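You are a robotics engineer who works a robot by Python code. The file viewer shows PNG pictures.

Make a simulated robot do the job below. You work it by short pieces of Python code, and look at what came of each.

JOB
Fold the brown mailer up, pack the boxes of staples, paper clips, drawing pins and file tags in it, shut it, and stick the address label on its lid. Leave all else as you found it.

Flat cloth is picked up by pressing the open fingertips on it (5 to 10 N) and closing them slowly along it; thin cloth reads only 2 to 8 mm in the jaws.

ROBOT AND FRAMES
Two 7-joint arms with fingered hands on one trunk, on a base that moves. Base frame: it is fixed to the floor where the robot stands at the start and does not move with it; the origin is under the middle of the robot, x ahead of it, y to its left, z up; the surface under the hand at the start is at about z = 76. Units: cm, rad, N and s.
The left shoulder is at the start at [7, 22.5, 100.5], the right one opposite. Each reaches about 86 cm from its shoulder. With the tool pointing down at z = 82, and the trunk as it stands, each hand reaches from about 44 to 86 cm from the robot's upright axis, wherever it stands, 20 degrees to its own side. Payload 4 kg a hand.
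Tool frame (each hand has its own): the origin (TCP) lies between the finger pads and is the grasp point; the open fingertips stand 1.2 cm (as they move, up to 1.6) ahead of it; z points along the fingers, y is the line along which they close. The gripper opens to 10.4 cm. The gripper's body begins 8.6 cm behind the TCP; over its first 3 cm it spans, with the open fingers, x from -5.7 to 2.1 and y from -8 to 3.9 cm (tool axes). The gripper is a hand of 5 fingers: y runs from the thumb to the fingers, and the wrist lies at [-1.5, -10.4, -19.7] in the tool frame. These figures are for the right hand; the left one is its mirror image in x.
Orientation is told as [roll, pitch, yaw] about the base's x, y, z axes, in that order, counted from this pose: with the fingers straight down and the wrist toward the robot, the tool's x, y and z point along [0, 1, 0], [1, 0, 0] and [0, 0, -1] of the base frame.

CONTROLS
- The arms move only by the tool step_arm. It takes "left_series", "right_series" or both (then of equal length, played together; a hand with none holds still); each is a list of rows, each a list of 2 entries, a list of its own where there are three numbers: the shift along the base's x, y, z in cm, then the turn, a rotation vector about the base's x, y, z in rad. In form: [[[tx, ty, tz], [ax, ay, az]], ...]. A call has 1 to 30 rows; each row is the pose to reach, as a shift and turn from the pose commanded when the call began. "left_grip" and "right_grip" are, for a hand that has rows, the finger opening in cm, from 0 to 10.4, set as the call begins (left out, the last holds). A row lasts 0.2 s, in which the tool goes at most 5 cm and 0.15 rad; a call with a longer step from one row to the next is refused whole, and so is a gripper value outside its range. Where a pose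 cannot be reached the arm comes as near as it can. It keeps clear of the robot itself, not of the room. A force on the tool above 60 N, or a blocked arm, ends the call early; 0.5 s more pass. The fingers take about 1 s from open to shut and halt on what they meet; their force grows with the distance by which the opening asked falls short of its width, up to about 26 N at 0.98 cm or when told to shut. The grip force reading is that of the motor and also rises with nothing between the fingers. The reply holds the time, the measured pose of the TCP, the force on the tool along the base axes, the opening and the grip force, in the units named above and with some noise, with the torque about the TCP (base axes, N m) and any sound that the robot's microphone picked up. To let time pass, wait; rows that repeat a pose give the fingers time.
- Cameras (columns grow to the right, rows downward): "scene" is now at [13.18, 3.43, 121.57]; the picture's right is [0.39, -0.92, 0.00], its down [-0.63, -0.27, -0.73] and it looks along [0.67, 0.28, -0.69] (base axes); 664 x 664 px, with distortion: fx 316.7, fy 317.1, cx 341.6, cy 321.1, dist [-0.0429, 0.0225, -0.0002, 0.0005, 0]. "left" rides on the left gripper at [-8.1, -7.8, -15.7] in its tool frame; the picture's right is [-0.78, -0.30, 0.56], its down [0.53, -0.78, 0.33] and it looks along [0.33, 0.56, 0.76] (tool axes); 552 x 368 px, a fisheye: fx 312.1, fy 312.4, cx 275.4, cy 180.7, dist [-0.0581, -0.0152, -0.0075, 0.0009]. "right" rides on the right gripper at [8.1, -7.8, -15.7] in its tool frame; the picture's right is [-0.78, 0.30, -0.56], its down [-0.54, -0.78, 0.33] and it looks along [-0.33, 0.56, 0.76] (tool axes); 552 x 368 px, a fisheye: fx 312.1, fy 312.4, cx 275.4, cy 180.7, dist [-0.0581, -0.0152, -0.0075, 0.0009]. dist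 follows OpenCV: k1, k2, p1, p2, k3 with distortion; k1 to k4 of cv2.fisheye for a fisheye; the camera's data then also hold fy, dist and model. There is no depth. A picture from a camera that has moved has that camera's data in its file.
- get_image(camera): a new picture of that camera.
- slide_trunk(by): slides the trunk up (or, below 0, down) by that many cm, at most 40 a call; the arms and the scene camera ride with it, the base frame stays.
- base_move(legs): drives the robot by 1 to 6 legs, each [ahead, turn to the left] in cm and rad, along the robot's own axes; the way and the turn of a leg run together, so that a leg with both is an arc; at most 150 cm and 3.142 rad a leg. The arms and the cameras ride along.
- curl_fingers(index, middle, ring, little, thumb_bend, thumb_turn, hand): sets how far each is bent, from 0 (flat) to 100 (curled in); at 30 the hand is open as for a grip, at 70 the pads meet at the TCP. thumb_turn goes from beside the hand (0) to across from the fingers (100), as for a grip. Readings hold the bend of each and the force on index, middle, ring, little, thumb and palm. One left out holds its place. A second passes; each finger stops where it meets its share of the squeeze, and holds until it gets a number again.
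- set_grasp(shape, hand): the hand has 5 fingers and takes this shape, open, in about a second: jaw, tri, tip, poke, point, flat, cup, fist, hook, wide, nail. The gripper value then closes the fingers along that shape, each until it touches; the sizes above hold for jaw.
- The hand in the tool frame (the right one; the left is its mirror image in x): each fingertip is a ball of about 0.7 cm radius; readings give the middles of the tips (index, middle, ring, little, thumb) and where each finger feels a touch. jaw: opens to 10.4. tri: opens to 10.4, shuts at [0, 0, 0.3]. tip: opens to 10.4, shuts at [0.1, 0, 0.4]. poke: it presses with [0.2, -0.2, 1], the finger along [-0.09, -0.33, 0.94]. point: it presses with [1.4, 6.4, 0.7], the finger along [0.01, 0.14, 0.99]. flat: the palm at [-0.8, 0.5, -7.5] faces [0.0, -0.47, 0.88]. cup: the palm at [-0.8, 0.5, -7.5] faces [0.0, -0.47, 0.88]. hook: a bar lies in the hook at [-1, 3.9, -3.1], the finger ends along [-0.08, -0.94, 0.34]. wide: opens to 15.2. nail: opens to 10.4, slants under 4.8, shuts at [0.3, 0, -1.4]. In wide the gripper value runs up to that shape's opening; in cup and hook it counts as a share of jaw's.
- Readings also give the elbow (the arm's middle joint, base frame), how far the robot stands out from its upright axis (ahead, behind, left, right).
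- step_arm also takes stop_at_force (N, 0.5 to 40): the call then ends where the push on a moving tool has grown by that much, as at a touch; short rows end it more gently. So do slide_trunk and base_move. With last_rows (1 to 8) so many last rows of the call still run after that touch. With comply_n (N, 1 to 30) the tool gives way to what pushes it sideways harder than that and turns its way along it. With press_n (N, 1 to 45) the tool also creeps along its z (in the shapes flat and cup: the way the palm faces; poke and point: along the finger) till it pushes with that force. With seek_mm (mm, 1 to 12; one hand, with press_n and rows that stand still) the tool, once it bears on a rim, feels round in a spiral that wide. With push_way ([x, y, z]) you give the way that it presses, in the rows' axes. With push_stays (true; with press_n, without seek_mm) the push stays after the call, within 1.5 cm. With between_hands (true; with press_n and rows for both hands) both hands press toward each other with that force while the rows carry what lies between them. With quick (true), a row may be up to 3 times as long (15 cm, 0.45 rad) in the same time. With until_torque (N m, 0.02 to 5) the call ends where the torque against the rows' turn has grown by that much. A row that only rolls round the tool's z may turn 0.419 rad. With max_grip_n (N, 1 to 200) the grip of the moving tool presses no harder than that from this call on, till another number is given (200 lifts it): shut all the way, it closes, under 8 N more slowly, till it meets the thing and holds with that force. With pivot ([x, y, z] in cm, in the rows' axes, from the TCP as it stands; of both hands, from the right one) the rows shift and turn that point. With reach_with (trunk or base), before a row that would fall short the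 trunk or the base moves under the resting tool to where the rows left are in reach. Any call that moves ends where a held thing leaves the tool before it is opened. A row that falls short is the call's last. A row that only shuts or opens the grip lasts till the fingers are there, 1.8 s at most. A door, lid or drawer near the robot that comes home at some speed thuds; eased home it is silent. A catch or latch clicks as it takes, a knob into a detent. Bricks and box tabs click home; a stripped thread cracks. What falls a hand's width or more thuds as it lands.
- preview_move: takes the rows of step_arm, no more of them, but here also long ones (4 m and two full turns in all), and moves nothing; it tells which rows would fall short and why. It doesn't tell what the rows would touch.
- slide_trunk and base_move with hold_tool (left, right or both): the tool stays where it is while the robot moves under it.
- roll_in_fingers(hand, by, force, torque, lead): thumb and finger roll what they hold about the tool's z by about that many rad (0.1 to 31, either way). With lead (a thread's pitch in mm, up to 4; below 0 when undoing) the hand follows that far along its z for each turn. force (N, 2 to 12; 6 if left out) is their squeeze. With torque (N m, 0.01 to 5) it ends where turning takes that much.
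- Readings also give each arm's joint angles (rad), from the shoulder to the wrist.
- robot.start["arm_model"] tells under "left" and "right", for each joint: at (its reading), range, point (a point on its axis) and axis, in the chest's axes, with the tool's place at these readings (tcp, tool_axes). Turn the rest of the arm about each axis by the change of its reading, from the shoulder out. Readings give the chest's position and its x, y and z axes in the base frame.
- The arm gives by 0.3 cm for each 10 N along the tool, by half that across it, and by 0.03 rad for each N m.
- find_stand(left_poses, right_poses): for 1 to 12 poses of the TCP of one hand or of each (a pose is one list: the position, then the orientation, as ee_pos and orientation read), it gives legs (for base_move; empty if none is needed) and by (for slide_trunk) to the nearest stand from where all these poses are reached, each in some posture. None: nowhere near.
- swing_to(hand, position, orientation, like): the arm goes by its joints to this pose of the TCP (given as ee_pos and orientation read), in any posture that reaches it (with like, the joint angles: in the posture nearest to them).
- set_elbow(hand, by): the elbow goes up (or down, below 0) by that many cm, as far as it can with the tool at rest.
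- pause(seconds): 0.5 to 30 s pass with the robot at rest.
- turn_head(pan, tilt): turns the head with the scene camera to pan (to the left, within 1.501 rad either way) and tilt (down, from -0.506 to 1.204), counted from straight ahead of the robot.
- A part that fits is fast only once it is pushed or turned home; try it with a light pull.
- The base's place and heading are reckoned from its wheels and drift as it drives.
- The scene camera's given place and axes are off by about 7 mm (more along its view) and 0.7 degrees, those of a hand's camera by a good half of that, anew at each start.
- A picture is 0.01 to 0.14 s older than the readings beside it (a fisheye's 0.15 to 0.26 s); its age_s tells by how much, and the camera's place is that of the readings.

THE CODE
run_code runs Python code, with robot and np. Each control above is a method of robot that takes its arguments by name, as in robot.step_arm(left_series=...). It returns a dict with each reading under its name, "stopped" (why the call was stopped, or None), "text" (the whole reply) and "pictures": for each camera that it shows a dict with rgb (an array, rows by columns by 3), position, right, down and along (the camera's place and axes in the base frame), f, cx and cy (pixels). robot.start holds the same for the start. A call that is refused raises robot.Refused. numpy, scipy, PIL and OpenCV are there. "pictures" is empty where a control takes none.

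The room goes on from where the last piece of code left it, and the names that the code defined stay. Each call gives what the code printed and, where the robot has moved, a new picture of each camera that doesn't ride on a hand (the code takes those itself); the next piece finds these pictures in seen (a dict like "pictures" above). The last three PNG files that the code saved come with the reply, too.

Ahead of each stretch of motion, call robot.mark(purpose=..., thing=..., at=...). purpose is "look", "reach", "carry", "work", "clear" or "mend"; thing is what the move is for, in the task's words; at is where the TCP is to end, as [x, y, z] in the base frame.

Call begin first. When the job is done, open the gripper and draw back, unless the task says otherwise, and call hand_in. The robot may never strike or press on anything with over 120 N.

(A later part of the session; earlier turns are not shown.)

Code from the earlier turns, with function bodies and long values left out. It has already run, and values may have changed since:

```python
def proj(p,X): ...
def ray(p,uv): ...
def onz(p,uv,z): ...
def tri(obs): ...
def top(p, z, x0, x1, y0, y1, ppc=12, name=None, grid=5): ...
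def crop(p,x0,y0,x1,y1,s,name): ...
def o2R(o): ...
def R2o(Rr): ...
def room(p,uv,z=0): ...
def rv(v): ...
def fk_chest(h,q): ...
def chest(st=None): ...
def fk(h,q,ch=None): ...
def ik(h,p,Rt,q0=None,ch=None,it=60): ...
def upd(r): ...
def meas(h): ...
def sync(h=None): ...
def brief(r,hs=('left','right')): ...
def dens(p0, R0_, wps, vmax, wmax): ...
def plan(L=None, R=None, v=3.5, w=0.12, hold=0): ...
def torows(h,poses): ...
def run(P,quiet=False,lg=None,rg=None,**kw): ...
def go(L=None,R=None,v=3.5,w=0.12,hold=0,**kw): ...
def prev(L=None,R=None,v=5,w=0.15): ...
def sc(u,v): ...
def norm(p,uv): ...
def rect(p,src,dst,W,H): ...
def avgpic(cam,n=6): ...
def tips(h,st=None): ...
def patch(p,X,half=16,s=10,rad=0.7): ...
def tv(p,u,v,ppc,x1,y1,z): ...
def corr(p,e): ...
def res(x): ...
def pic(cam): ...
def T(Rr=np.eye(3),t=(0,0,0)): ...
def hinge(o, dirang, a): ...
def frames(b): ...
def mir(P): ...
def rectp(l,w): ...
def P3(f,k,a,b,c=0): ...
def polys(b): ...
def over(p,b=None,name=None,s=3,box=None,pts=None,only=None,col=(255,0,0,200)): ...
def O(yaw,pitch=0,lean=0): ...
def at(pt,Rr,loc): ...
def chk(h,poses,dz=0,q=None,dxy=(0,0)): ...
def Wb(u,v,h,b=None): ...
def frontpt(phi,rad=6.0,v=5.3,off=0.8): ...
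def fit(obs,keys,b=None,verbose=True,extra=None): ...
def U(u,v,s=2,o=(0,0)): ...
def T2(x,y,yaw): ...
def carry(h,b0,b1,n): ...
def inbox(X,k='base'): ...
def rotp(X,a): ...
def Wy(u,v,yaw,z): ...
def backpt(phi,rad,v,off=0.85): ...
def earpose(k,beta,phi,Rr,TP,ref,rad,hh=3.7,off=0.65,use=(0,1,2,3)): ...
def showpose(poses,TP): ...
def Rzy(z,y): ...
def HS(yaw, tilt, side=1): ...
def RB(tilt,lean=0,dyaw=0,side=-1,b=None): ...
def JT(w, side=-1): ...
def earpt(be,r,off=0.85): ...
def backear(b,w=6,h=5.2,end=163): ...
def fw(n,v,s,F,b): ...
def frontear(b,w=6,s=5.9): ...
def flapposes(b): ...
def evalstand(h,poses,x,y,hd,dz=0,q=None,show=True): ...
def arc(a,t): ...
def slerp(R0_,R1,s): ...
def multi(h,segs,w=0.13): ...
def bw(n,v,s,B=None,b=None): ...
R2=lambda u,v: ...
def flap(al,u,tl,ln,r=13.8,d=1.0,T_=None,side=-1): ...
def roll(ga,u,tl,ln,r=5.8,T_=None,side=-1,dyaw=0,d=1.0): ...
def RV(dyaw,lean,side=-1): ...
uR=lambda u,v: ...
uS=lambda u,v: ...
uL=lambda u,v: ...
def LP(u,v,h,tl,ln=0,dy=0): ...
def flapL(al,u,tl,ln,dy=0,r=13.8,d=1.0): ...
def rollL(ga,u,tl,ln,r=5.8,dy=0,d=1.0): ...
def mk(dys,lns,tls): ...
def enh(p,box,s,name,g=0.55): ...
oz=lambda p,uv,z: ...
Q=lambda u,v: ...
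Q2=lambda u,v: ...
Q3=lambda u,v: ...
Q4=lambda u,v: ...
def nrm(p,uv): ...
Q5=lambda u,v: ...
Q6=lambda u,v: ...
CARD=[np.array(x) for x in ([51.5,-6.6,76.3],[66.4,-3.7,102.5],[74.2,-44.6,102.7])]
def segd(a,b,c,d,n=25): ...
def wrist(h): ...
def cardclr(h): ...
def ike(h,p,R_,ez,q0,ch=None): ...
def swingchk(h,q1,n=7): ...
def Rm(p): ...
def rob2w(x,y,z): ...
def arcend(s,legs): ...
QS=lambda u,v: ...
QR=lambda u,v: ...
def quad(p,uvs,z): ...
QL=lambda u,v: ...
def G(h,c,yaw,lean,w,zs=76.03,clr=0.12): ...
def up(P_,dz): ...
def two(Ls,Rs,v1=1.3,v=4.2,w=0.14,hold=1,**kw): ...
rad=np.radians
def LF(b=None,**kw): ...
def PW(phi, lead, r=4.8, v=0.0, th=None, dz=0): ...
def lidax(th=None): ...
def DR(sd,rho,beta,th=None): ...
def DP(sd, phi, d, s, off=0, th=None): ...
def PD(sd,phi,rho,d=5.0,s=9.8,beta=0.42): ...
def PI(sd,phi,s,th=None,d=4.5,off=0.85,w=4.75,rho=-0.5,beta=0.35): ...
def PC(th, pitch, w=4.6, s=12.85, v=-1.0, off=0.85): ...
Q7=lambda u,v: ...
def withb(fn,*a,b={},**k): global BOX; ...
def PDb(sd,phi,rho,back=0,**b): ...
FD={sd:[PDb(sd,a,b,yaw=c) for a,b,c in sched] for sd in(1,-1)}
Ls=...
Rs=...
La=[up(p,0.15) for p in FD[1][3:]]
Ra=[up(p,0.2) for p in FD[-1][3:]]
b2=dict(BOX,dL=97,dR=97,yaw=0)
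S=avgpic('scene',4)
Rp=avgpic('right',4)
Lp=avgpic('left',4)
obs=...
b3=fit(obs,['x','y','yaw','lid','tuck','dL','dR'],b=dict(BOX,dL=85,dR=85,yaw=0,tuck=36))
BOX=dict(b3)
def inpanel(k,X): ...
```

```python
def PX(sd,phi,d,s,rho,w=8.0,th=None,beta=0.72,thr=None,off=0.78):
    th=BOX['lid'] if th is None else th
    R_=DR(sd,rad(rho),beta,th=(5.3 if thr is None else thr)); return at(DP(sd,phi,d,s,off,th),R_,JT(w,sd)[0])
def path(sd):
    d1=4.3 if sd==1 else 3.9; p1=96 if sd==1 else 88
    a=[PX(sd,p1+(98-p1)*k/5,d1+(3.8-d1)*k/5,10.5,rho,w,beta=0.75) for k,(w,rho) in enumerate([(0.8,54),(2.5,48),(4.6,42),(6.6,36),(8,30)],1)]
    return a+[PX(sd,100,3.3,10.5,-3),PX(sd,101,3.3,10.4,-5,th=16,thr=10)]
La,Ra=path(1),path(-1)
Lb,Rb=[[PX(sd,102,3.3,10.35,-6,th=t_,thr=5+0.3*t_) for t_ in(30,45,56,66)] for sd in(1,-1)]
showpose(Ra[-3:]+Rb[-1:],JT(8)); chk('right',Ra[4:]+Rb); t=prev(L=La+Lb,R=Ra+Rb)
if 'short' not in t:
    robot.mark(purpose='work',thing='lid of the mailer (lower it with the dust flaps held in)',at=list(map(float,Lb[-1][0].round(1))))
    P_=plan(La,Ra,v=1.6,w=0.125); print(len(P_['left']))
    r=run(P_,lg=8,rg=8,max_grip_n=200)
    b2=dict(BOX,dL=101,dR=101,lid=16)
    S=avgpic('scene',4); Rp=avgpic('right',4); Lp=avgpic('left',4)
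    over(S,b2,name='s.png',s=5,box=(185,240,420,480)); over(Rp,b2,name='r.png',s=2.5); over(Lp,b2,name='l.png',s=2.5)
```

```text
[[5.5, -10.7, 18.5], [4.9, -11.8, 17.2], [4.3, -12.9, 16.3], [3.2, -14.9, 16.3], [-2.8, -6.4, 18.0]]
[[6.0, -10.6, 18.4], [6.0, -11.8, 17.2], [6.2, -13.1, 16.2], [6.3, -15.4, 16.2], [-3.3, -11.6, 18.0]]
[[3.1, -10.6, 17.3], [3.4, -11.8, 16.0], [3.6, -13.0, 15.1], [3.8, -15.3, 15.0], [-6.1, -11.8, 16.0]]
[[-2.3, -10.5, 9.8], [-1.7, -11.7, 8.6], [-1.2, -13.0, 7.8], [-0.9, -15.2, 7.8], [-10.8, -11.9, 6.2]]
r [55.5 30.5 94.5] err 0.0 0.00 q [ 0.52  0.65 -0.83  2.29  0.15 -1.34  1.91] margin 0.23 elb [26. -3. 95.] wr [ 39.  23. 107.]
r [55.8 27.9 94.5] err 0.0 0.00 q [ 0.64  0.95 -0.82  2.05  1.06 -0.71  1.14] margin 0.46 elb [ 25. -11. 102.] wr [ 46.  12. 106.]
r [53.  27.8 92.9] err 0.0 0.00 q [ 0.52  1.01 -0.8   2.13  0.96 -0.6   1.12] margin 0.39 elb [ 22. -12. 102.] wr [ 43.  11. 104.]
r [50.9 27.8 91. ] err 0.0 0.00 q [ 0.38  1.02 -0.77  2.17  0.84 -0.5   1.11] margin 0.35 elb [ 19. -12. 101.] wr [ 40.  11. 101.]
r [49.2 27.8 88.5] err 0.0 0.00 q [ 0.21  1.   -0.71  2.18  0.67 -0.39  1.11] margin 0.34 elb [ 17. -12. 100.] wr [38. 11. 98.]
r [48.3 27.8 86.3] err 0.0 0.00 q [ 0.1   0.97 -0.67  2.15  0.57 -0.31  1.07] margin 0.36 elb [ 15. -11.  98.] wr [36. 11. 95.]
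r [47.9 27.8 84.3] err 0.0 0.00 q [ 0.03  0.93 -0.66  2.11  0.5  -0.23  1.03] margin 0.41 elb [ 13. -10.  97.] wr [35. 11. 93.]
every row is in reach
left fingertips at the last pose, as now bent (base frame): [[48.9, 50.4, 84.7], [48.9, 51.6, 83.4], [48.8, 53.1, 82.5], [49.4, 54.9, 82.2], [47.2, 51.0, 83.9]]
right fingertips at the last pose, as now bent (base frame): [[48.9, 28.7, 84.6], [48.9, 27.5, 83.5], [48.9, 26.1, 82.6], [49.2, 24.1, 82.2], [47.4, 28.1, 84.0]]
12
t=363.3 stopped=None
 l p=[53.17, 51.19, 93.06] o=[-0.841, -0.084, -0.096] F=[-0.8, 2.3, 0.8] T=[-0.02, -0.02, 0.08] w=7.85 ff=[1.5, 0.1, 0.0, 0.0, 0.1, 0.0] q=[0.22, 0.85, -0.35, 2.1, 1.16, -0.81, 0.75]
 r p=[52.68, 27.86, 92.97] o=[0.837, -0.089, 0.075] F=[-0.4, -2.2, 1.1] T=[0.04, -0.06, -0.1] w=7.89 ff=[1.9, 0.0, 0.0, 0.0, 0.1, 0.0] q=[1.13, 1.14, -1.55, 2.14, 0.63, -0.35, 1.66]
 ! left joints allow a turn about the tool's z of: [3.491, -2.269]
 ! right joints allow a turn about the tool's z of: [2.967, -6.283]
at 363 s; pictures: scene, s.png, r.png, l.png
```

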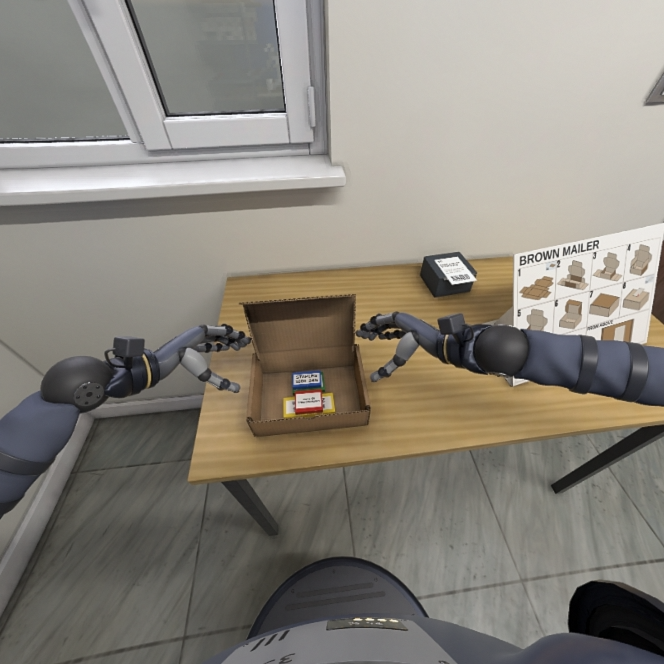

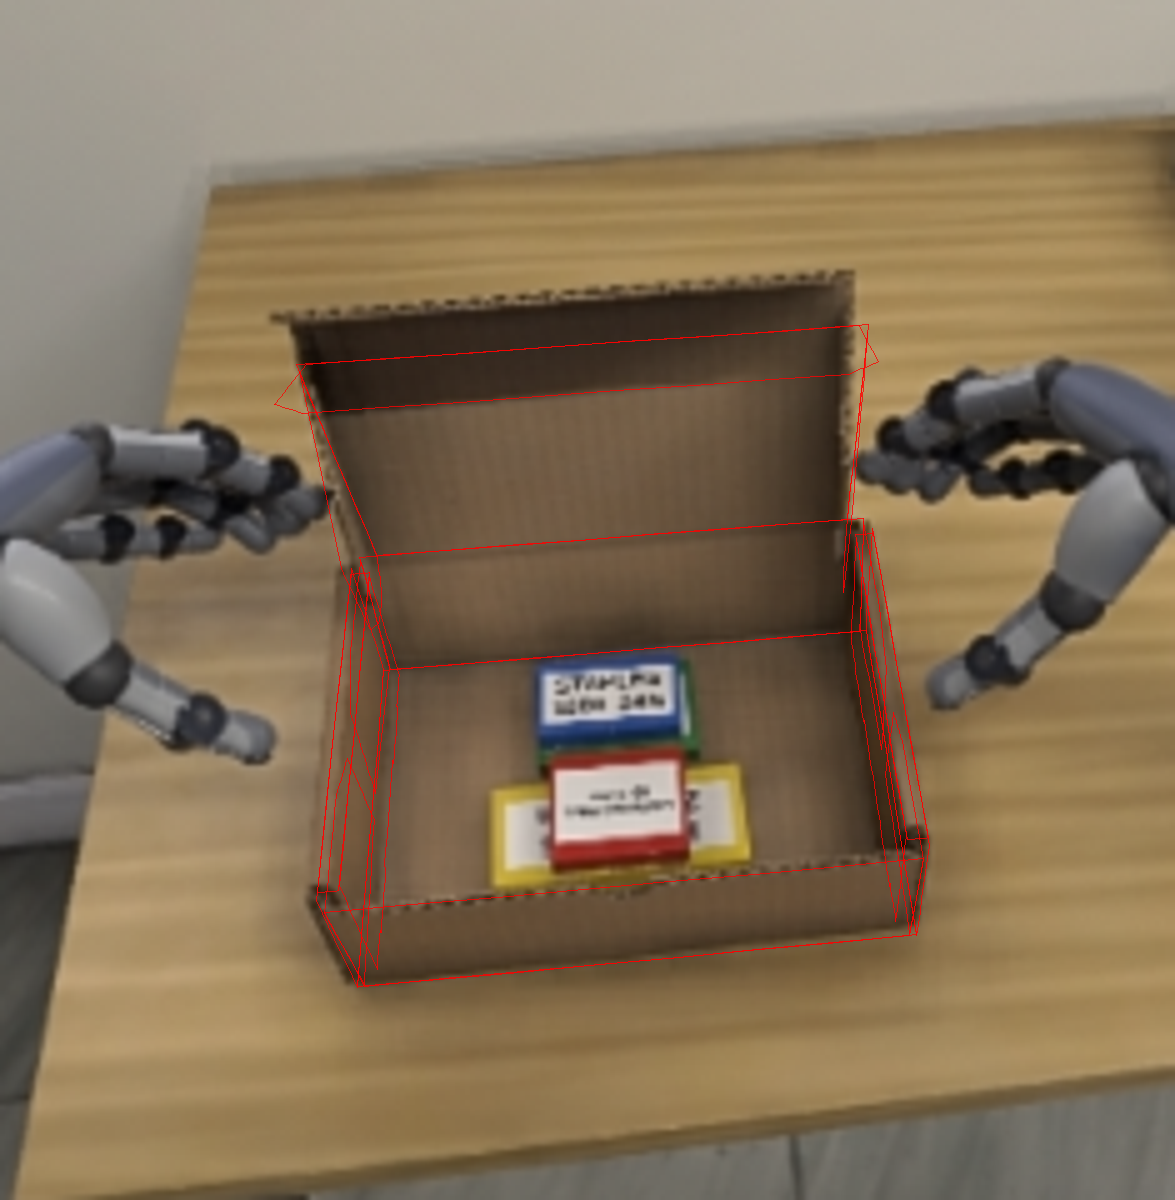

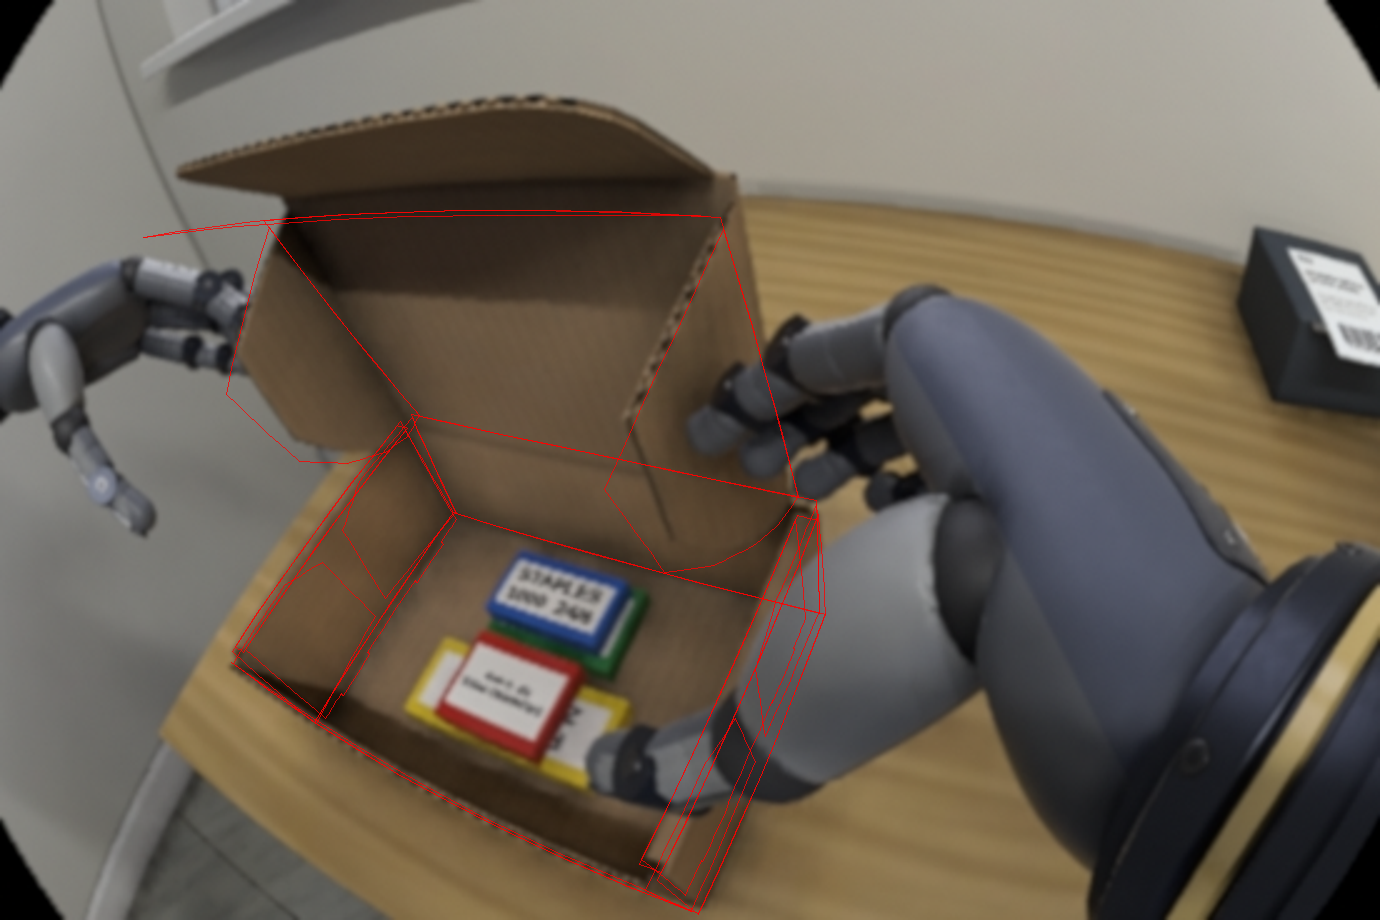

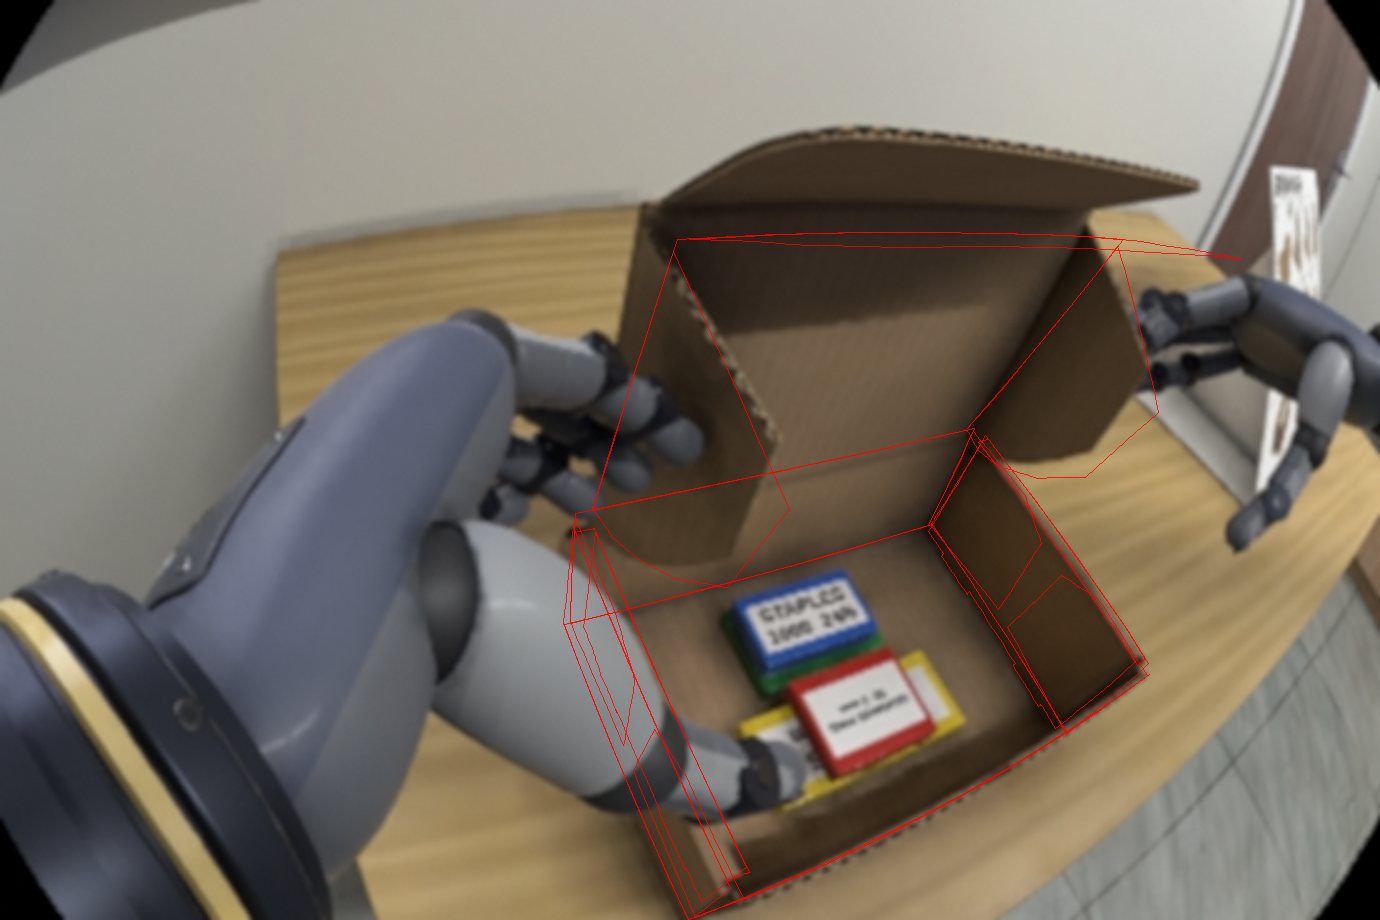

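```python
obs=[(S,'Ftl',Q7(318,908)),(S,'Ftr',Q7(922,860)),(S,'fl',Q7(354,982)),(S,'fr',Q7(915,930)),
     (Rp,'lr',R2(728,176)),(Lp,'ll',R2(648,205)),(Lp,'lr',R2(1090,212)),(Rp,'ll',R2(286,200)),(Rp,('dR',7.0,11.9),R2(627,415)),(Rp,('dR',6.9,6.6),R2(672,540)),(Lp,('dL',7.0,-11.9),R2(779,440)),(Lp,('dL',6.9,-6.6),R2(737,553)),
     (Rp,('tuck',6.5,9.5),R2(180,172)),(Lp,('tuck',6.5,-9.5),R2(1197,185)),(Rp,('dL',6.9,-6.6),R2(293,438)),(Lp,('dR',6.9,6.6),R2(1090,452))]
b3=fit(obs,['x','y','yaw','lid','tuck','dL','dR'],b=dict(BOX,dL=98,dR=98,lid=8)); BOX=dict(b3)
print(inpanel('dL',tips('left'))[0],inpanel('dR',tips('right'))[0])
th0=6.0
def LPt(sd,s,n_,out,th):   # lid frame: along, toward the inside, outward of the crease
    o,a,v,n=lidax(th); return o+a*s+n*n_+sd*v*(10.45+out)
W3=4.9
def PI2(sd,phi,s,th,d=4.7,off=0.85,thr=None,rho=-0.5,beta=0.45):
    R_=DR(sd,rho,beta,th if thr is None else thr); return at(DP(sd,phi,d,s,off,th),R_,JT(W3,sd)[4])
def r3(sd):
    return [PX(sd,75,4.9,10.3,-8,w=7,th=7,thr=8),PX(sd,45,5.0,10.5,-12,w=5.2,th=th0,thr=7,off=2.2,beta=0.62),
            at(LPt(sd,11.2,4.5,7.3,th0),DR(sd,-0.4,0.52,th0),JT(W3,sd)[4]),at(LPt(sd,11.5,2.2,5.8,th0),DR(sd,-0.5,0.45,th0),JT(W3,sd)[4]),
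            PI2(sd,55,11.5,th0,d=5.0),PI2(sd,78,11.5,th0,d=4.85),PI2(sd,100,11.5,th0+1)]
def r3b(sd): return [PI2(sd,101,11.0,22),PI2(sd,101,10.7,36),PI2(sd,100,10.6,50),PI2(sd,98,10.8,62,d=4.4)]
La,Ra,Lb,Rb=r3(1),r3(-1),r3b(1),r3b(-1)
for P_ in Ra: print((np.linalg.inv(LF(lid=th0)['lid'])@np.c_[JT(W3)@P_[1].T+P_[0],np.ones(5)].T).T[:,:3].round(1).tolist())
showpose(Rb[-1:],JT(W3)); chk('right',Ra+Rb); chk('left',La+Lb); t=prev(L=La+Lb,R=Ra+Rb)
```

```text
{'x': 54.342, 'y': 39.751, 'yaw': 0.002, 'lid': 8.112, 'tuck': 43.997, 'dL': 104.091, 'dR': 97.054} res [2.6 0.4 2.5 1.2 1.4 1.4 1.4 2.3 2.1 1.2 1.  2.9 1.  0.9 1.6 0.6]
[  4.47 -10.08  -0.91] [ 5.26 10.04 -0.99]
[[10.2, -12.6, 5.7], [8.9, -13.8, 5.5], [8.0, -15.0, 5.2], [7.9, -17.3, 4.9], [9.6, -13.9, 11.9]]
[[10.5, -15.6, 2.1], [9.1, -16.6, 1.9], [8.0, -17.7, 1.5], [7.8, -19.9, 1.0], [9.9, -17.3, 8.2]]
[[11.7, -15.0, -1.1], [10.2, -15.9, -1.5], [9.0, -16.8, -2.0], [8.5, -18.8, -2.8], [11.2, -17.7, 4.5]]
[[12.0, -13.0, -3.1], [10.5, -13.7, -3.5], [9.2, -14.5, -4.1], [8.5, -16.4, -5.1], [11.5, -16.2, 2.2]]
[[12.0, -10.7, -1.7], [10.5, -11.5, -2.1], [9.2, -12.3, -2.7], [8.5, -14.2, -3.7], [11.5, -14.0, 3.6]]
[[12.0, -9.0, -0.8], [10.5, -9.7, -1.2], [9.2, -10.5, -1.7], [8.5, -12.4, -2.8], [11.5, -12.3, 4.6]]
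[[12.0, -7.2, -0.4], [10.5, -7.9, -0.8], [9.2, -8.7, -1.3], [8.6, -10.6, -2.4], [11.4, -10.5, 5.0]]
[[-0.6, -7.4, 14.6], [0.9, -8.1, 14.1], [2.3, -8.9, 13.8], [3.4, -10.8, 14.4], [-3.1, -10.7, 9.8]]
r [53.9 26.  93.7] err 0.0 0.00 q [ 1.16  1.16 -1.52  2.04  1.27 -0.32  1.05] margin 0.47 elb [ 25. -14. 112.] wr [ 45.   9. 105.]
r [57.6 22.8 94. ] err 0.0 0.00 q [ 0.85  1.08 -1.07  1.78  1.96 -0.53  0.29] margin 0.73 elb [ 25. -13. 107.] wr [ 51.   4. 104.]
r [61.2 22.9 95.3] err 0.0 0.00 q [ 0.71  0.75 -0.62  1.43  1.94 -1.06  0.1 ] margin 0.92 elb [ 29.  -6. 100.] wr [ 58.   2. 104.]
r [63.4 24.7 95.6] err 0.0 0.00 q [ 0.76  0.53 -0.46  1.19  1.84 -1.3   0.02] margin 0.71 elb [32. -0. 98.] wr [ 63.   4. 103.]
r [62.  26.9 95.6] err 0.0 0.00 q [ 0.7   0.51 -0.42  1.3   1.78 -1.28  0.09] margin 0.73 elb [32.  0. 97.] wr [ 62.   6. 103.]
r [61.  28.7 95.5] err 0.0 0.00 q [ 0.67  0.49 -0.42  1.36  1.75 -1.25  0.13] margin 0.76 elb [31.  1. 96.] wr [ 61.   7. 103.]
r [60.6 30.5 95.5] err 0.0 0.00 q [ 0.66  0.47 -0.44  1.4   1.72 -1.22  0.15] margin 0.79 elb [31.  1. 96.] wr [ 60.   9. 103.]
r [57.8 30.6 94. ] err 0.0 0.00 q [ 0.49  0.49 -0.36  1.59  1.68 -1.11 -0.06] margin 0.89 elb [27.  1. 93.] wr [ 55.   9. 101.]
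r [55.6 30.6 92.3] err 0.0 0.00 q [ 0.33  0.47 -0.27  1.7   1.67 -1.04 -0.32] margin 0.82 elb [23.  1. 90.] wr [52.  9. 98.]
r [53.9 30.5 90.2] err 0.0 0.00 q [ 0.19  0.41 -0.18  1.75  1.69 -1.02 -0.65] margin 0.77 elb [19.  3. 88.] wr [49.  9. 95.]
r [52.8 30.3 88.6] err 0.0 0.00 q [ 0.1   0.34 -0.11  1.75  1.74 -1.04 -0.96] margin 0.74 elb [16.  5. 87.] wr [47.  9. 92.]
l [53.9 53.5 93.7] err 0.0 0.00 q [ 0.27  0.91 -0.35  2.03  1.34 -0.83  0.64] margin 0.49 elb [19. 86. 98.] wr [ 45.  71. 105.]
l [57.6 56.7 94. ] err 0.0 0.00 q [ 0.37  0.83 -0.3   1.76  1.64 -0.96  0.33] margin 0.75 elb [22. 85. 97.] wr [ 51.  75. 104.]
l [61.1 56.6 95.3] err 0.0 0.00 q [ 0.6   0.66 -0.32  1.4   1.78 -1.26  0.1 ] margin 0.75 elb [28. 80. 97.] wr [ 58.  77. 104.]
l [63.3 54.8 95.6] err 0.0 0.00 q [ 0.73  0.55 -0.36  1.17  1.82 -1.38 -0.  ] margin 0.63 elb [32. 77. 98.] wr [ 63.  76. 103.]
l [61.9 52.6 95.6] err 0.0 0.00 q [ 0.68  0.55 -0.37  1.28  1.8  -1.33  0.06] margin 0.68 elb [31. 77. 97.] wr [ 61.  74. 103.]
l [60.9 50.9 95.5] err 0.0 0.00 q [ 0.65  0.54 -0.37  1.35  1.78 -1.29  0.1 ] margin 0.71 elb [30. 77. 96.] wr [ 60.  72. 103.]
l [60.5 49.  95.5] err 0.0 0.00 q [ 0.63  0.52 -0.38  1.4   1.75 -1.26  0.12] margin 0.75 elb [30. 76. 96.] wr [ 60.  70. 103.]
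l [57.8 49.  94. ] err 0.0 0.00 q [ 0.46  0.53 -0.29  1.58  1.72 -1.16 -0.09] margin 0.85 elb [26. 77. 93.] wr [ 55.  70. 101.]
l [55.6 48.9 92.3] err 0.0 0.00 q [ 0.3   0.5  -0.18  1.69  1.71 -1.1  -0.36] margin 0.83 elb [22. 76. 91.] wr [52. 70. 98.]
l [53.9 49.  90.2] err 0.0 0.00 q [ 0.16  0.42 -0.09  1.74  1.73 -1.08 -0.68] margin 0.78 elb [18. 74. 89.] wr [48. 70. 95.]
l [52.7 49.2 88.6] err 0.0 0.00 q [ 0.07  0.35 -0.01  1.74  1.78 -1.11 -0.98] margin 0.75 elb [16. 72. 87.] wr [46. 70. 92.]
every row is in reach
left fingertips at the last pose, as now bent (base frame): [[54.4, 46.4, 92.0], [56.0, 47.0, 91.6], [57.3, 47.9, 91.2], [58.4, 49.7, 91.7], [50.4, 51.3, 84.9]]
right fingertips at the last pose, as now bent (base frame): [[54.3, 33.0, 91.9], [55.9, 32.4, 91.5], [57.4, 31.5, 91.3], [58.5, 29.8, 91.6], [50.4, 28.2, 84.9]]
at 363 s; pictures: scene
```

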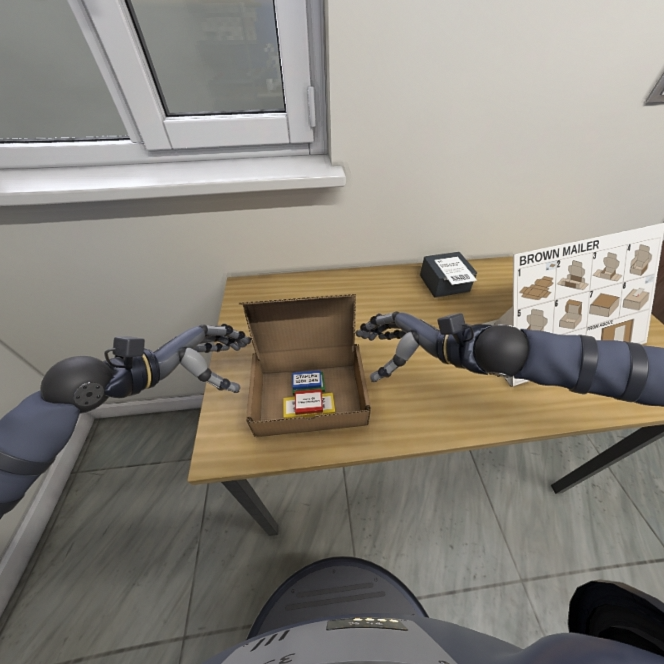

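```python
print(BOX)
S=pic('scene'); over(S,name='s.png',s=5,box=(185,240,420,480))
```

```text
{'x': 54.34244825133082, 'y': 39.750870183921506, 'yaw': 0.002025461625864015, 'z': 76.2, 'F': 86.14441102308155, 'B': 84.89934615023107, 'eFL': 90, 'eFR': 90, 'eBL': 90, 'eBR': 90, 'L': 90, 'L1': 90, 'L2': 90, 'R': 90, 'R1': 90, 'R2': 90, 'lid': 8.11163394682249, 'tuck': 43.997205169621836, 'dL': 104.09126174916042, 'dR': 97.05422423927794}
at 363 s; pictures: s.png
```

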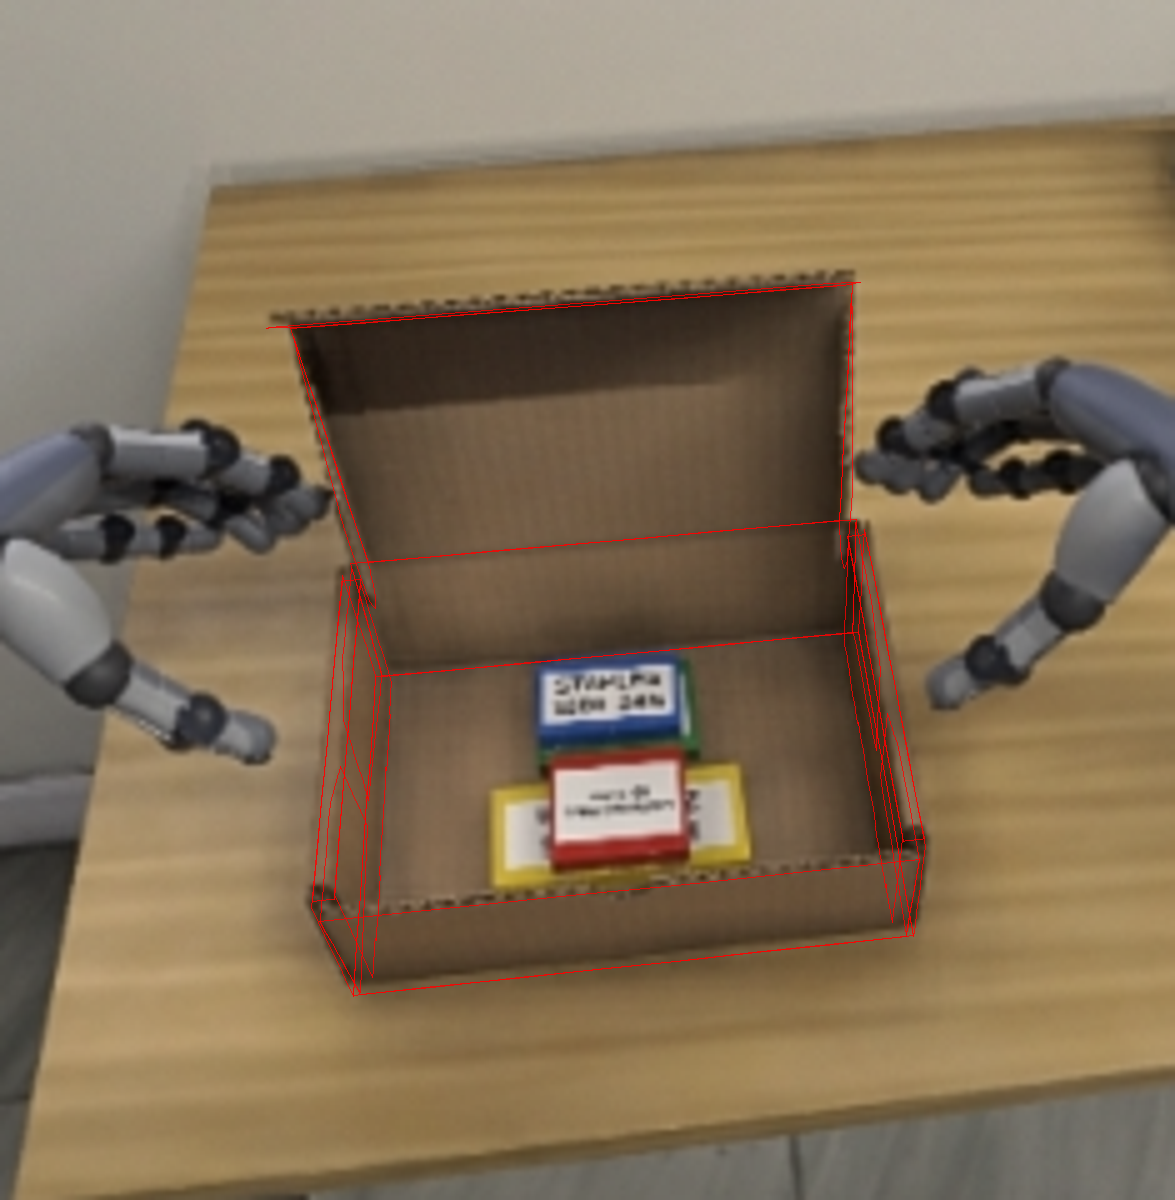

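```python
print(th0,W3)
def lidc(X,th,sd):
    o,a,v,n=lidax(th); X=np.atleast_2d(X)-o
    return np.c_[X@a,X@n,sd*(X@v)-10.45].round(1)
for sd,h in((1,'left'),(-1,'right')):
    print(h,'now',lidc(tips(h),BOX['lid'],sd).tolist())
    for (p,Rr),th in zip(r3(sd)+r3b(sd),[7,th0,th0,th0,th0,th0,th0+1,22,36,50,62]):
        w=p+Rr@np.array([1.5*sd,-10.4,-19.7])
        print(th,lidc(JT(W3,sd)@Rr.T+p,th,sd).tolist(),'wr',w.round(0), round(segd(w,w+[0,0,0.01],CARD[0],CARD[1]),1) if sd<0 else '')
print(cardclr('right'))
L_=pic('left');R_=pic('right')
over(L_,name='l.png',s=2);over(R_,name='r.png',s=2)
```

```text
6.0 4.9
left now [[10.1, 4.6, -0.2], [8.8, 4.1, 0.8], [7.8, 4.2, 2.3], [7.7, 3.9, 4.5], [9.3, 13.9, 1.2]]
7 [[10.3, 5.6, 2.2], [9.0, 5.4, 3.4], [8.1, 5.1, 4.6], [8.0, 4.8, 6.8], [9.8, 11.7, 3.5]] wr [ 45.  71. 105.] 
6.0 [[10.5, 2.1, 5.1], [9.1, 1.9, 6.2], [8.0, 1.5, 7.3], [7.8, 1.0, 9.5], [9.9, 8.2, 6.8]] wr [ 51.  75. 104.] 
6.0 [[11.7, -1.1, 4.6], [10.2, -1.5, 5.4], [9.0, -2.0, 6.3], [8.5, -2.8, 8.4], [11.2, 4.5, 7.3]] wr [ 58.  77. 104.] 
6.0 [[12.0, -3.1, 2.5], [10.5, -3.5, 3.3], [9.2, -4.1, 4.0], [8.5, -5.1, 6.0], [11.5, 2.2, 5.8]] wr [ 63.  76. 103.] 
6.0 [[12.0, -1.7, 0.3], [10.5, -2.1, 1.0], [9.2, -2.7, 1.8], [8.5, -3.7, 3.7], [11.5, 3.6, 3.6]] wr [ 61.  74. 103.] 
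6.0 [[12.0, -0.8, -1.4], [10.5, -1.2, -0.7], [9.2, -1.7, 0.1], [8.5, -2.8, 2.0], [11.5, 4.6, 1.8]] wr [ 60.  72. 103.] 
7.0 [[12.0, -0.6, -3.2], [10.5, -1.0, -2.5], [9.2, -1.5, -1.7], [8.5, -2.5, 0.2], [11.5, 4.8, 0.0]] wr [ 60.  70. 103.] 
22 [[11.5, -0.6, -3.3], [10.0, -1.0, -2.6], [8.7, -1.5, -1.8], [8.0, -2.5, 0.1], [11.0, 4.8, -0.1]] wr [ 55.  70. 101.] 
36 [[11.2, -0.6, -3.3], [9.7, -1.0, -2.6], [8.4, -1.5, -1.8], [7.7, -2.5, 0.1], [10.7, 4.8, -0.1]] wr [52. 70. 98.] 
50 [[11.1, -0.6, -3.2], [9.6, -1.0, -2.5], [8.3, -1.5, -1.7], [7.6, -2.5, 0.2], [10.6, 4.8, 0.0]] wr [48. 70. 95.] 
62 [[11.3, -0.9, -3.0], [9.8, -1.3, -2.3], [8.5, -1.8, -1.5], [7.8, -2.8, 0.4], [10.8, 4.5, 0.2]] wr [46. 70. 92.] 
right now [[10.0, 5.3, 0.3], [8.7, 4.8, 1.6], [7.7, 4.7, 3.0], [7.5, 4.5, 5.0], [9.2, 14.5, 1.6]]
7 [[10.3, 5.6, 2.2], [9.0, 5.4, 3.4], [8.1, 5.1, 4.6], [8.0, 4.8, 6.8], [9.8, 11.7, 3.5]] wr [ 45.   9. 105.] 23.7
6.0 [[10.5, 2.1, 5.1], [9.1, 1.9, 6.2], [8.0, 1.5, 7.3], [7.8, 1.0, 9.5], [9.9, 8.2, 6.8]] wr [ 51.   4. 104.] 16.7
6.0 [[11.7, -1.1, 4.6], [10.2, -1.5, 5.4], [9.0, -2.0, 6.3], [8.5, -2.8, 8.4], [11.2, 4.5, 7.3]] wr [ 58.   2. 104.] 9.9
6.0 [[12.0, -3.1, 2.5], [10.5, -3.5, 3.3], [9.2, -4.1, 4.0], [8.5, -5.1, 6.0], [11.5, 2.2, 5.8]] wr [ 63.   4. 103.] 8.0
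6.0 [[12.0, -1.7, 0.3], [10.5, -2.1, 1.0], [9.2, -2.7, 1.8], [8.5, -3.7, 3.7], [11.5, 3.6, 3.6]] wr [ 62.   6. 103.] 10.6
6.0 [[12.0, -0.8, -1.4], [10.5, -1.2, -0.7], [9.2, -1.7, 0.1], [8.5, -2.8, 2.0], [11.5, 4.6, 1.8]] wr [ 61.   8. 103.] 12.6
7.0 [[12.0, -0.6, -3.2], [10.5, -1.0, -2.5], [9.2, -1.5, -1.7], [8.5, -2.5, 0.2], [11.5, 4.8, 0.0]] wr [ 60.   9. 103.] 14.4
22 [[11.5, -0.6, -3.3], [10.0, -1.0, -2.6], [8.7, -1.5, -1.8], [8.0, -2.5, 0.1], [11.0, 4.8, -0.1]] wr [ 55.   9. 101.] 16.3
36 [[11.2, -0.6, -3.3], [9.7, -1.0, -2.6], [8.4, -1.5, -1.8], [7.7, -2.5, 0.1], [10.7, 4.8, -0.1]] wr [52.  9. 98.] 17.7
50 [[11.1, -0.6, -3.2], [9.6, -1.0, -2.5], [8.3, -1.5, -1.7], [7.6, -2.5, 0.2], [10.6, 4.8, 0.0]] wr [49.  9. 95.] 18.6
62 [[11.3, -0.9, -3.0], [9.8, -1.3, -2.3], [8.5, -1.8, -1.5], [7.8, -2.8, 0.4], [10.8, 4.5, 0.2]] wr [47.  9. 92.] 19.0
(np.float64(26.9), array([ 26., -14., 111.]), array([ 42.,  11., 104.]))
at 363 s; pictures: l.png, r.png
```

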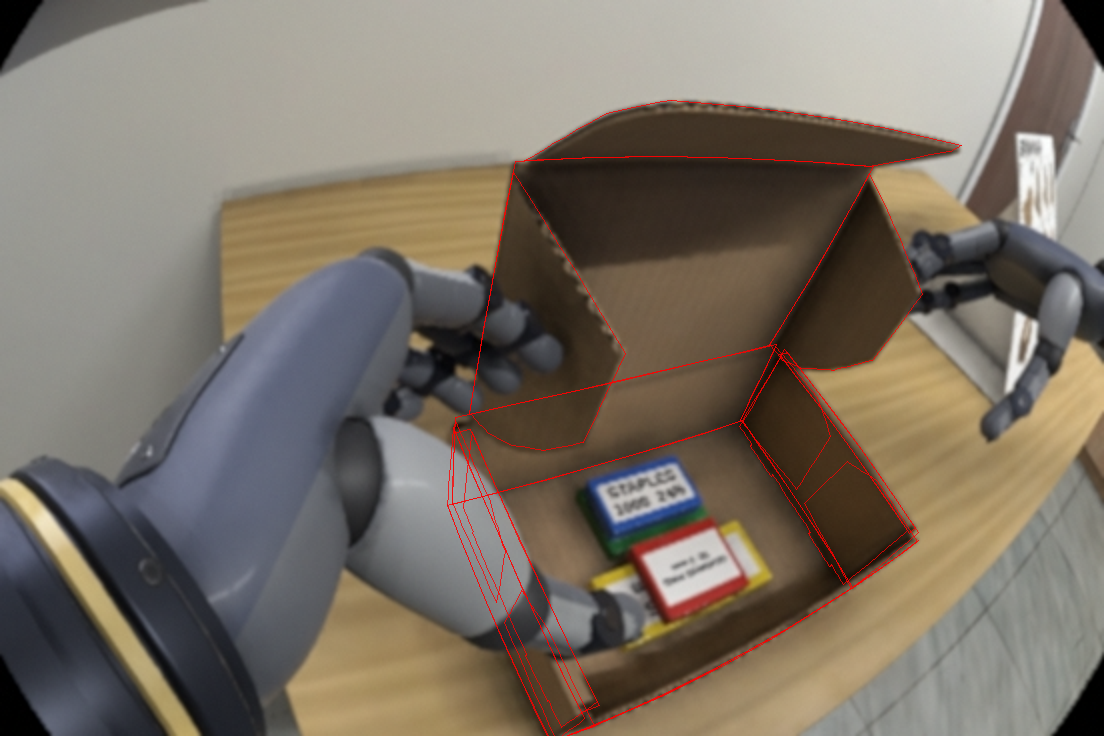

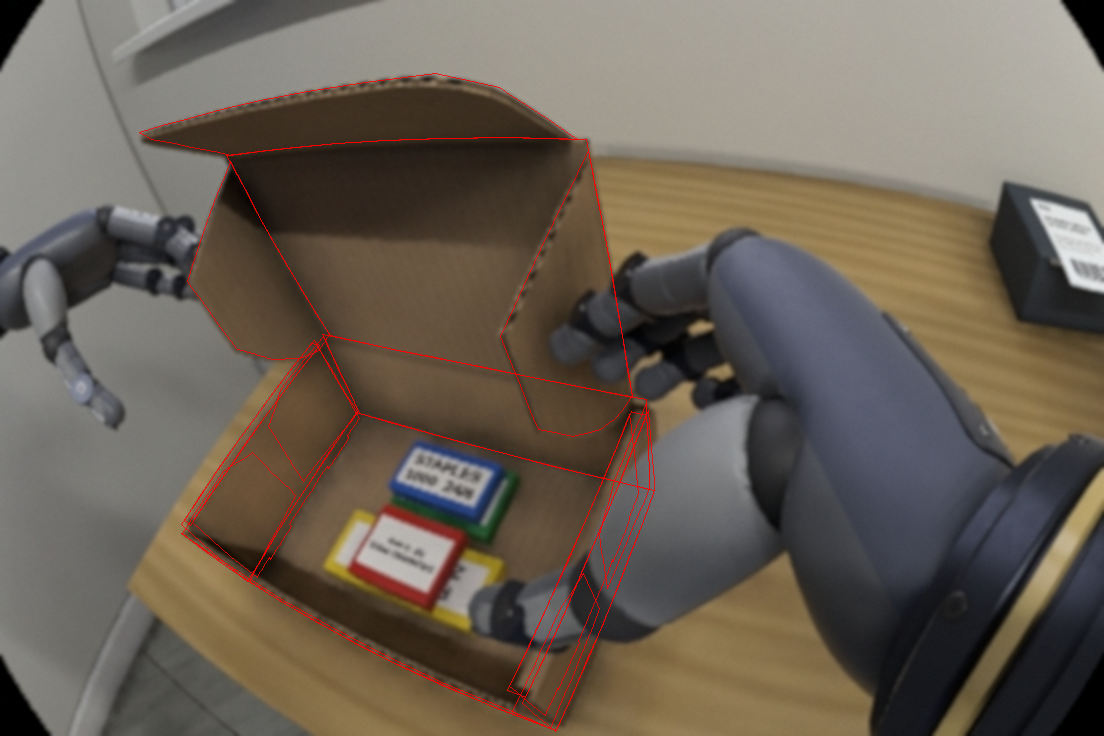

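```python
def r3(sd):
    return [PX(sd,75,4.7,10.3,-8,w=8,th=7,thr=8),PX(sd,45,4.6,10.5,-12,w=8,th=th0,thr=7,off=1.9,beta=0.66),
            at(LPt(sd,11.2,4.6,6.9,th0),DR(sd,-0.35,0.62,th0),JT(W3,sd)[4]),at(LPt(sd,11.4,2.5,5.5,th0),DR(sd,-0.48,0.58,th0),JT(W3,sd)[4]),
            PI2(sd,55,11.4,th0,d=5.0,beta=0.52),PI2(sd,78,11.5,th0,d=4.85,beta=0.47),PI2(sd,100,11.5,th0+1)]
La,Ra=r3(1),r3(-1)
for (p,Rr) in Ra:
    w=p+Rr@np.array([-1.5,-10.4,-19.7]); print(lidc(JT(W3,-1)@Rr.T+p,th0,-1).tolist(),w.round(0), round(segd(w,w+[0,0,0.01],CARD[0],CARD[1]),1))
t=prev(La,Ra)
assert 'short' not in t
robot.mark(purpose='mend',thing='mailer lid and dust flaps',at=La[-1][0].round(1).tolist())
r=go(La[:2],Ra[:2],v=2.2,w=0.1)
r=go(La[2:4],Ra[2:4],v=2.6,w=0.1,lg=W3,rg=W3)
print(cardclr('right'))
S=pic('scene'); over(S,name='s.png',s=5,box=(185,240,420,480))
L_=pic('left');R_=pic('right')
b=dict(BOX,lid=6,dL=52,dR=52)
over(L_,b,name='l.png',s=2);over(R_,b,name='r.png',s=2)
```

```text
[[10.2, 6.1, 2.2], [8.9, 5.8, 3.4], [7.9, 5.5, 4.6], [7.9, 5.2, 6.9], [9.5, 12.2, 3.5]] [ 45.   9. 105.] 23.9
[[10.5, 3.4, 4.9], [9.1, 3.2, 6.0], [8.1, 2.8, 7.2], [7.9, 2.3, 9.4], [9.9, 9.4, 6.6]] [ 49.   5. 105.] 18.3
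[[11.7, -1.1, 4.4], [10.3, -1.5, 5.4], [9.2, -2.0, 6.4], [8.9, -2.8, 8.6], [11.2, 4.6, 6.9]] [ 57.   4. 105.] 12.3
[[11.9, -2.9, 2.3], [10.4, -3.3, 3.2], [9.3, -3.9, 4.1], [8.9, -5.0, 6.1], [11.4, 2.5, 5.5]] [ 62.   5. 105.] 10.0
[[11.9, -1.7, 0.3], [10.4, -2.2, 1.1], [9.2, -2.7, 1.9], [8.7, -3.8, 3.9], [11.4, 3.6, 3.6]] [ 61.   6. 104.] 11.3
[[12.0, -0.8, -1.4], [10.5, -1.2, -0.7], [9.2, -1.7, 0.1], [8.6, -2.8, 2.0], [11.5, 4.6, 1.8]] [ 61.   8. 103.] 12.8
[[12.0, -0.4, -3.2], [10.5, -0.8, -2.5], [9.2, -1.3, -1.7], [8.6, -2.4, 0.2], [11.4, 5.0, 0.0]] [ 60.   9. 103.] 14.4
every row is in reach
left fingertips at the last pose, as now bent (base frame): [[64.2, 46.2, 96.0], [64.8, 46.8, 94.5], [65.2, 47.7, 93.2], [66.3, 49.5, 92.6], [56.1, 51.1, 95.3]]
right fingertips at the last pose, as now bent (base frame): [[64.1, 33.2, 96.1], [64.7, 32.7, 94.5], [65.4, 31.7, 93.2], [66.2, 30.0, 92.4], [56.2, 28.4, 95.2]]
t=365.6 stopped=None
 l p=[56.11, 56.31, 94.28] o=[-0.9, -0.029, -0.207] F=[0.2, 0.5, -0.3] T=[-0.01, 0.0, -0.01] w=7.83 ff=[0.0, 0.0, 0.0, 0.0, 0.1, 0.0] q=[0.34, 0.88, -0.31, 1.84, 1.6, -0.94, 0.39]
 r p=[56.18, 22.97, 93.97] o=[0.9, -0.035, 0.213] F=[0.6, 0.2, 0.9] T=[0.0, 0.0, 0.03] w=7.99 ff=[0.0, 0.0, 0.0, 0.0, 0.0, 0.0] q=[1.33, 1.15, -1.69, 1.87, 2.2, -0.32, 0.17]
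 ! left joints allow a turn about the tool's z of: [2.793, -2.967]
 ! right joints allow a turn about the tool's z of: [0.0, -2.967]
t=367.6 stopped=None
 l p=[63.01, 54.47, 95.45] o=[-0.981, -0.01, -0.48] F=[-0.5, -0.5, 0.0] T=[-0.02, 0.03, -0.01] w=4.93 ff=[0.1, 0.0, 0.0, 0.0, 0.0, 0.0] q=[0.74, 0.62, -0.44, 1.29, 1.77, -1.3, 0.04]
 r p=[62.97, 24.89, 95.53] o=[0.978, -0.013, 0.485] F=[0.0, 0.1, 0.5] T=[0.03, 0.03, -0.02] w=4.8 ff=[0.0, 0.0, 0.0, 0.0, 0.0, 0.0] q=[1.24, 0.83, -1.44, 1.32, 2.49, -0.84, -0.2]
 ! left joints allow a turn about the tool's z of: [1.047, -2.269]
 ! right joints allow a turn about the tool's z of: [2.443, -1.222]
(np.float64(10.1), array([ 34.,  -8., 111.]), array([ 62.,   5., 105.]))
at 368 s; pictures: scene, s.png, l.png, r.png
```

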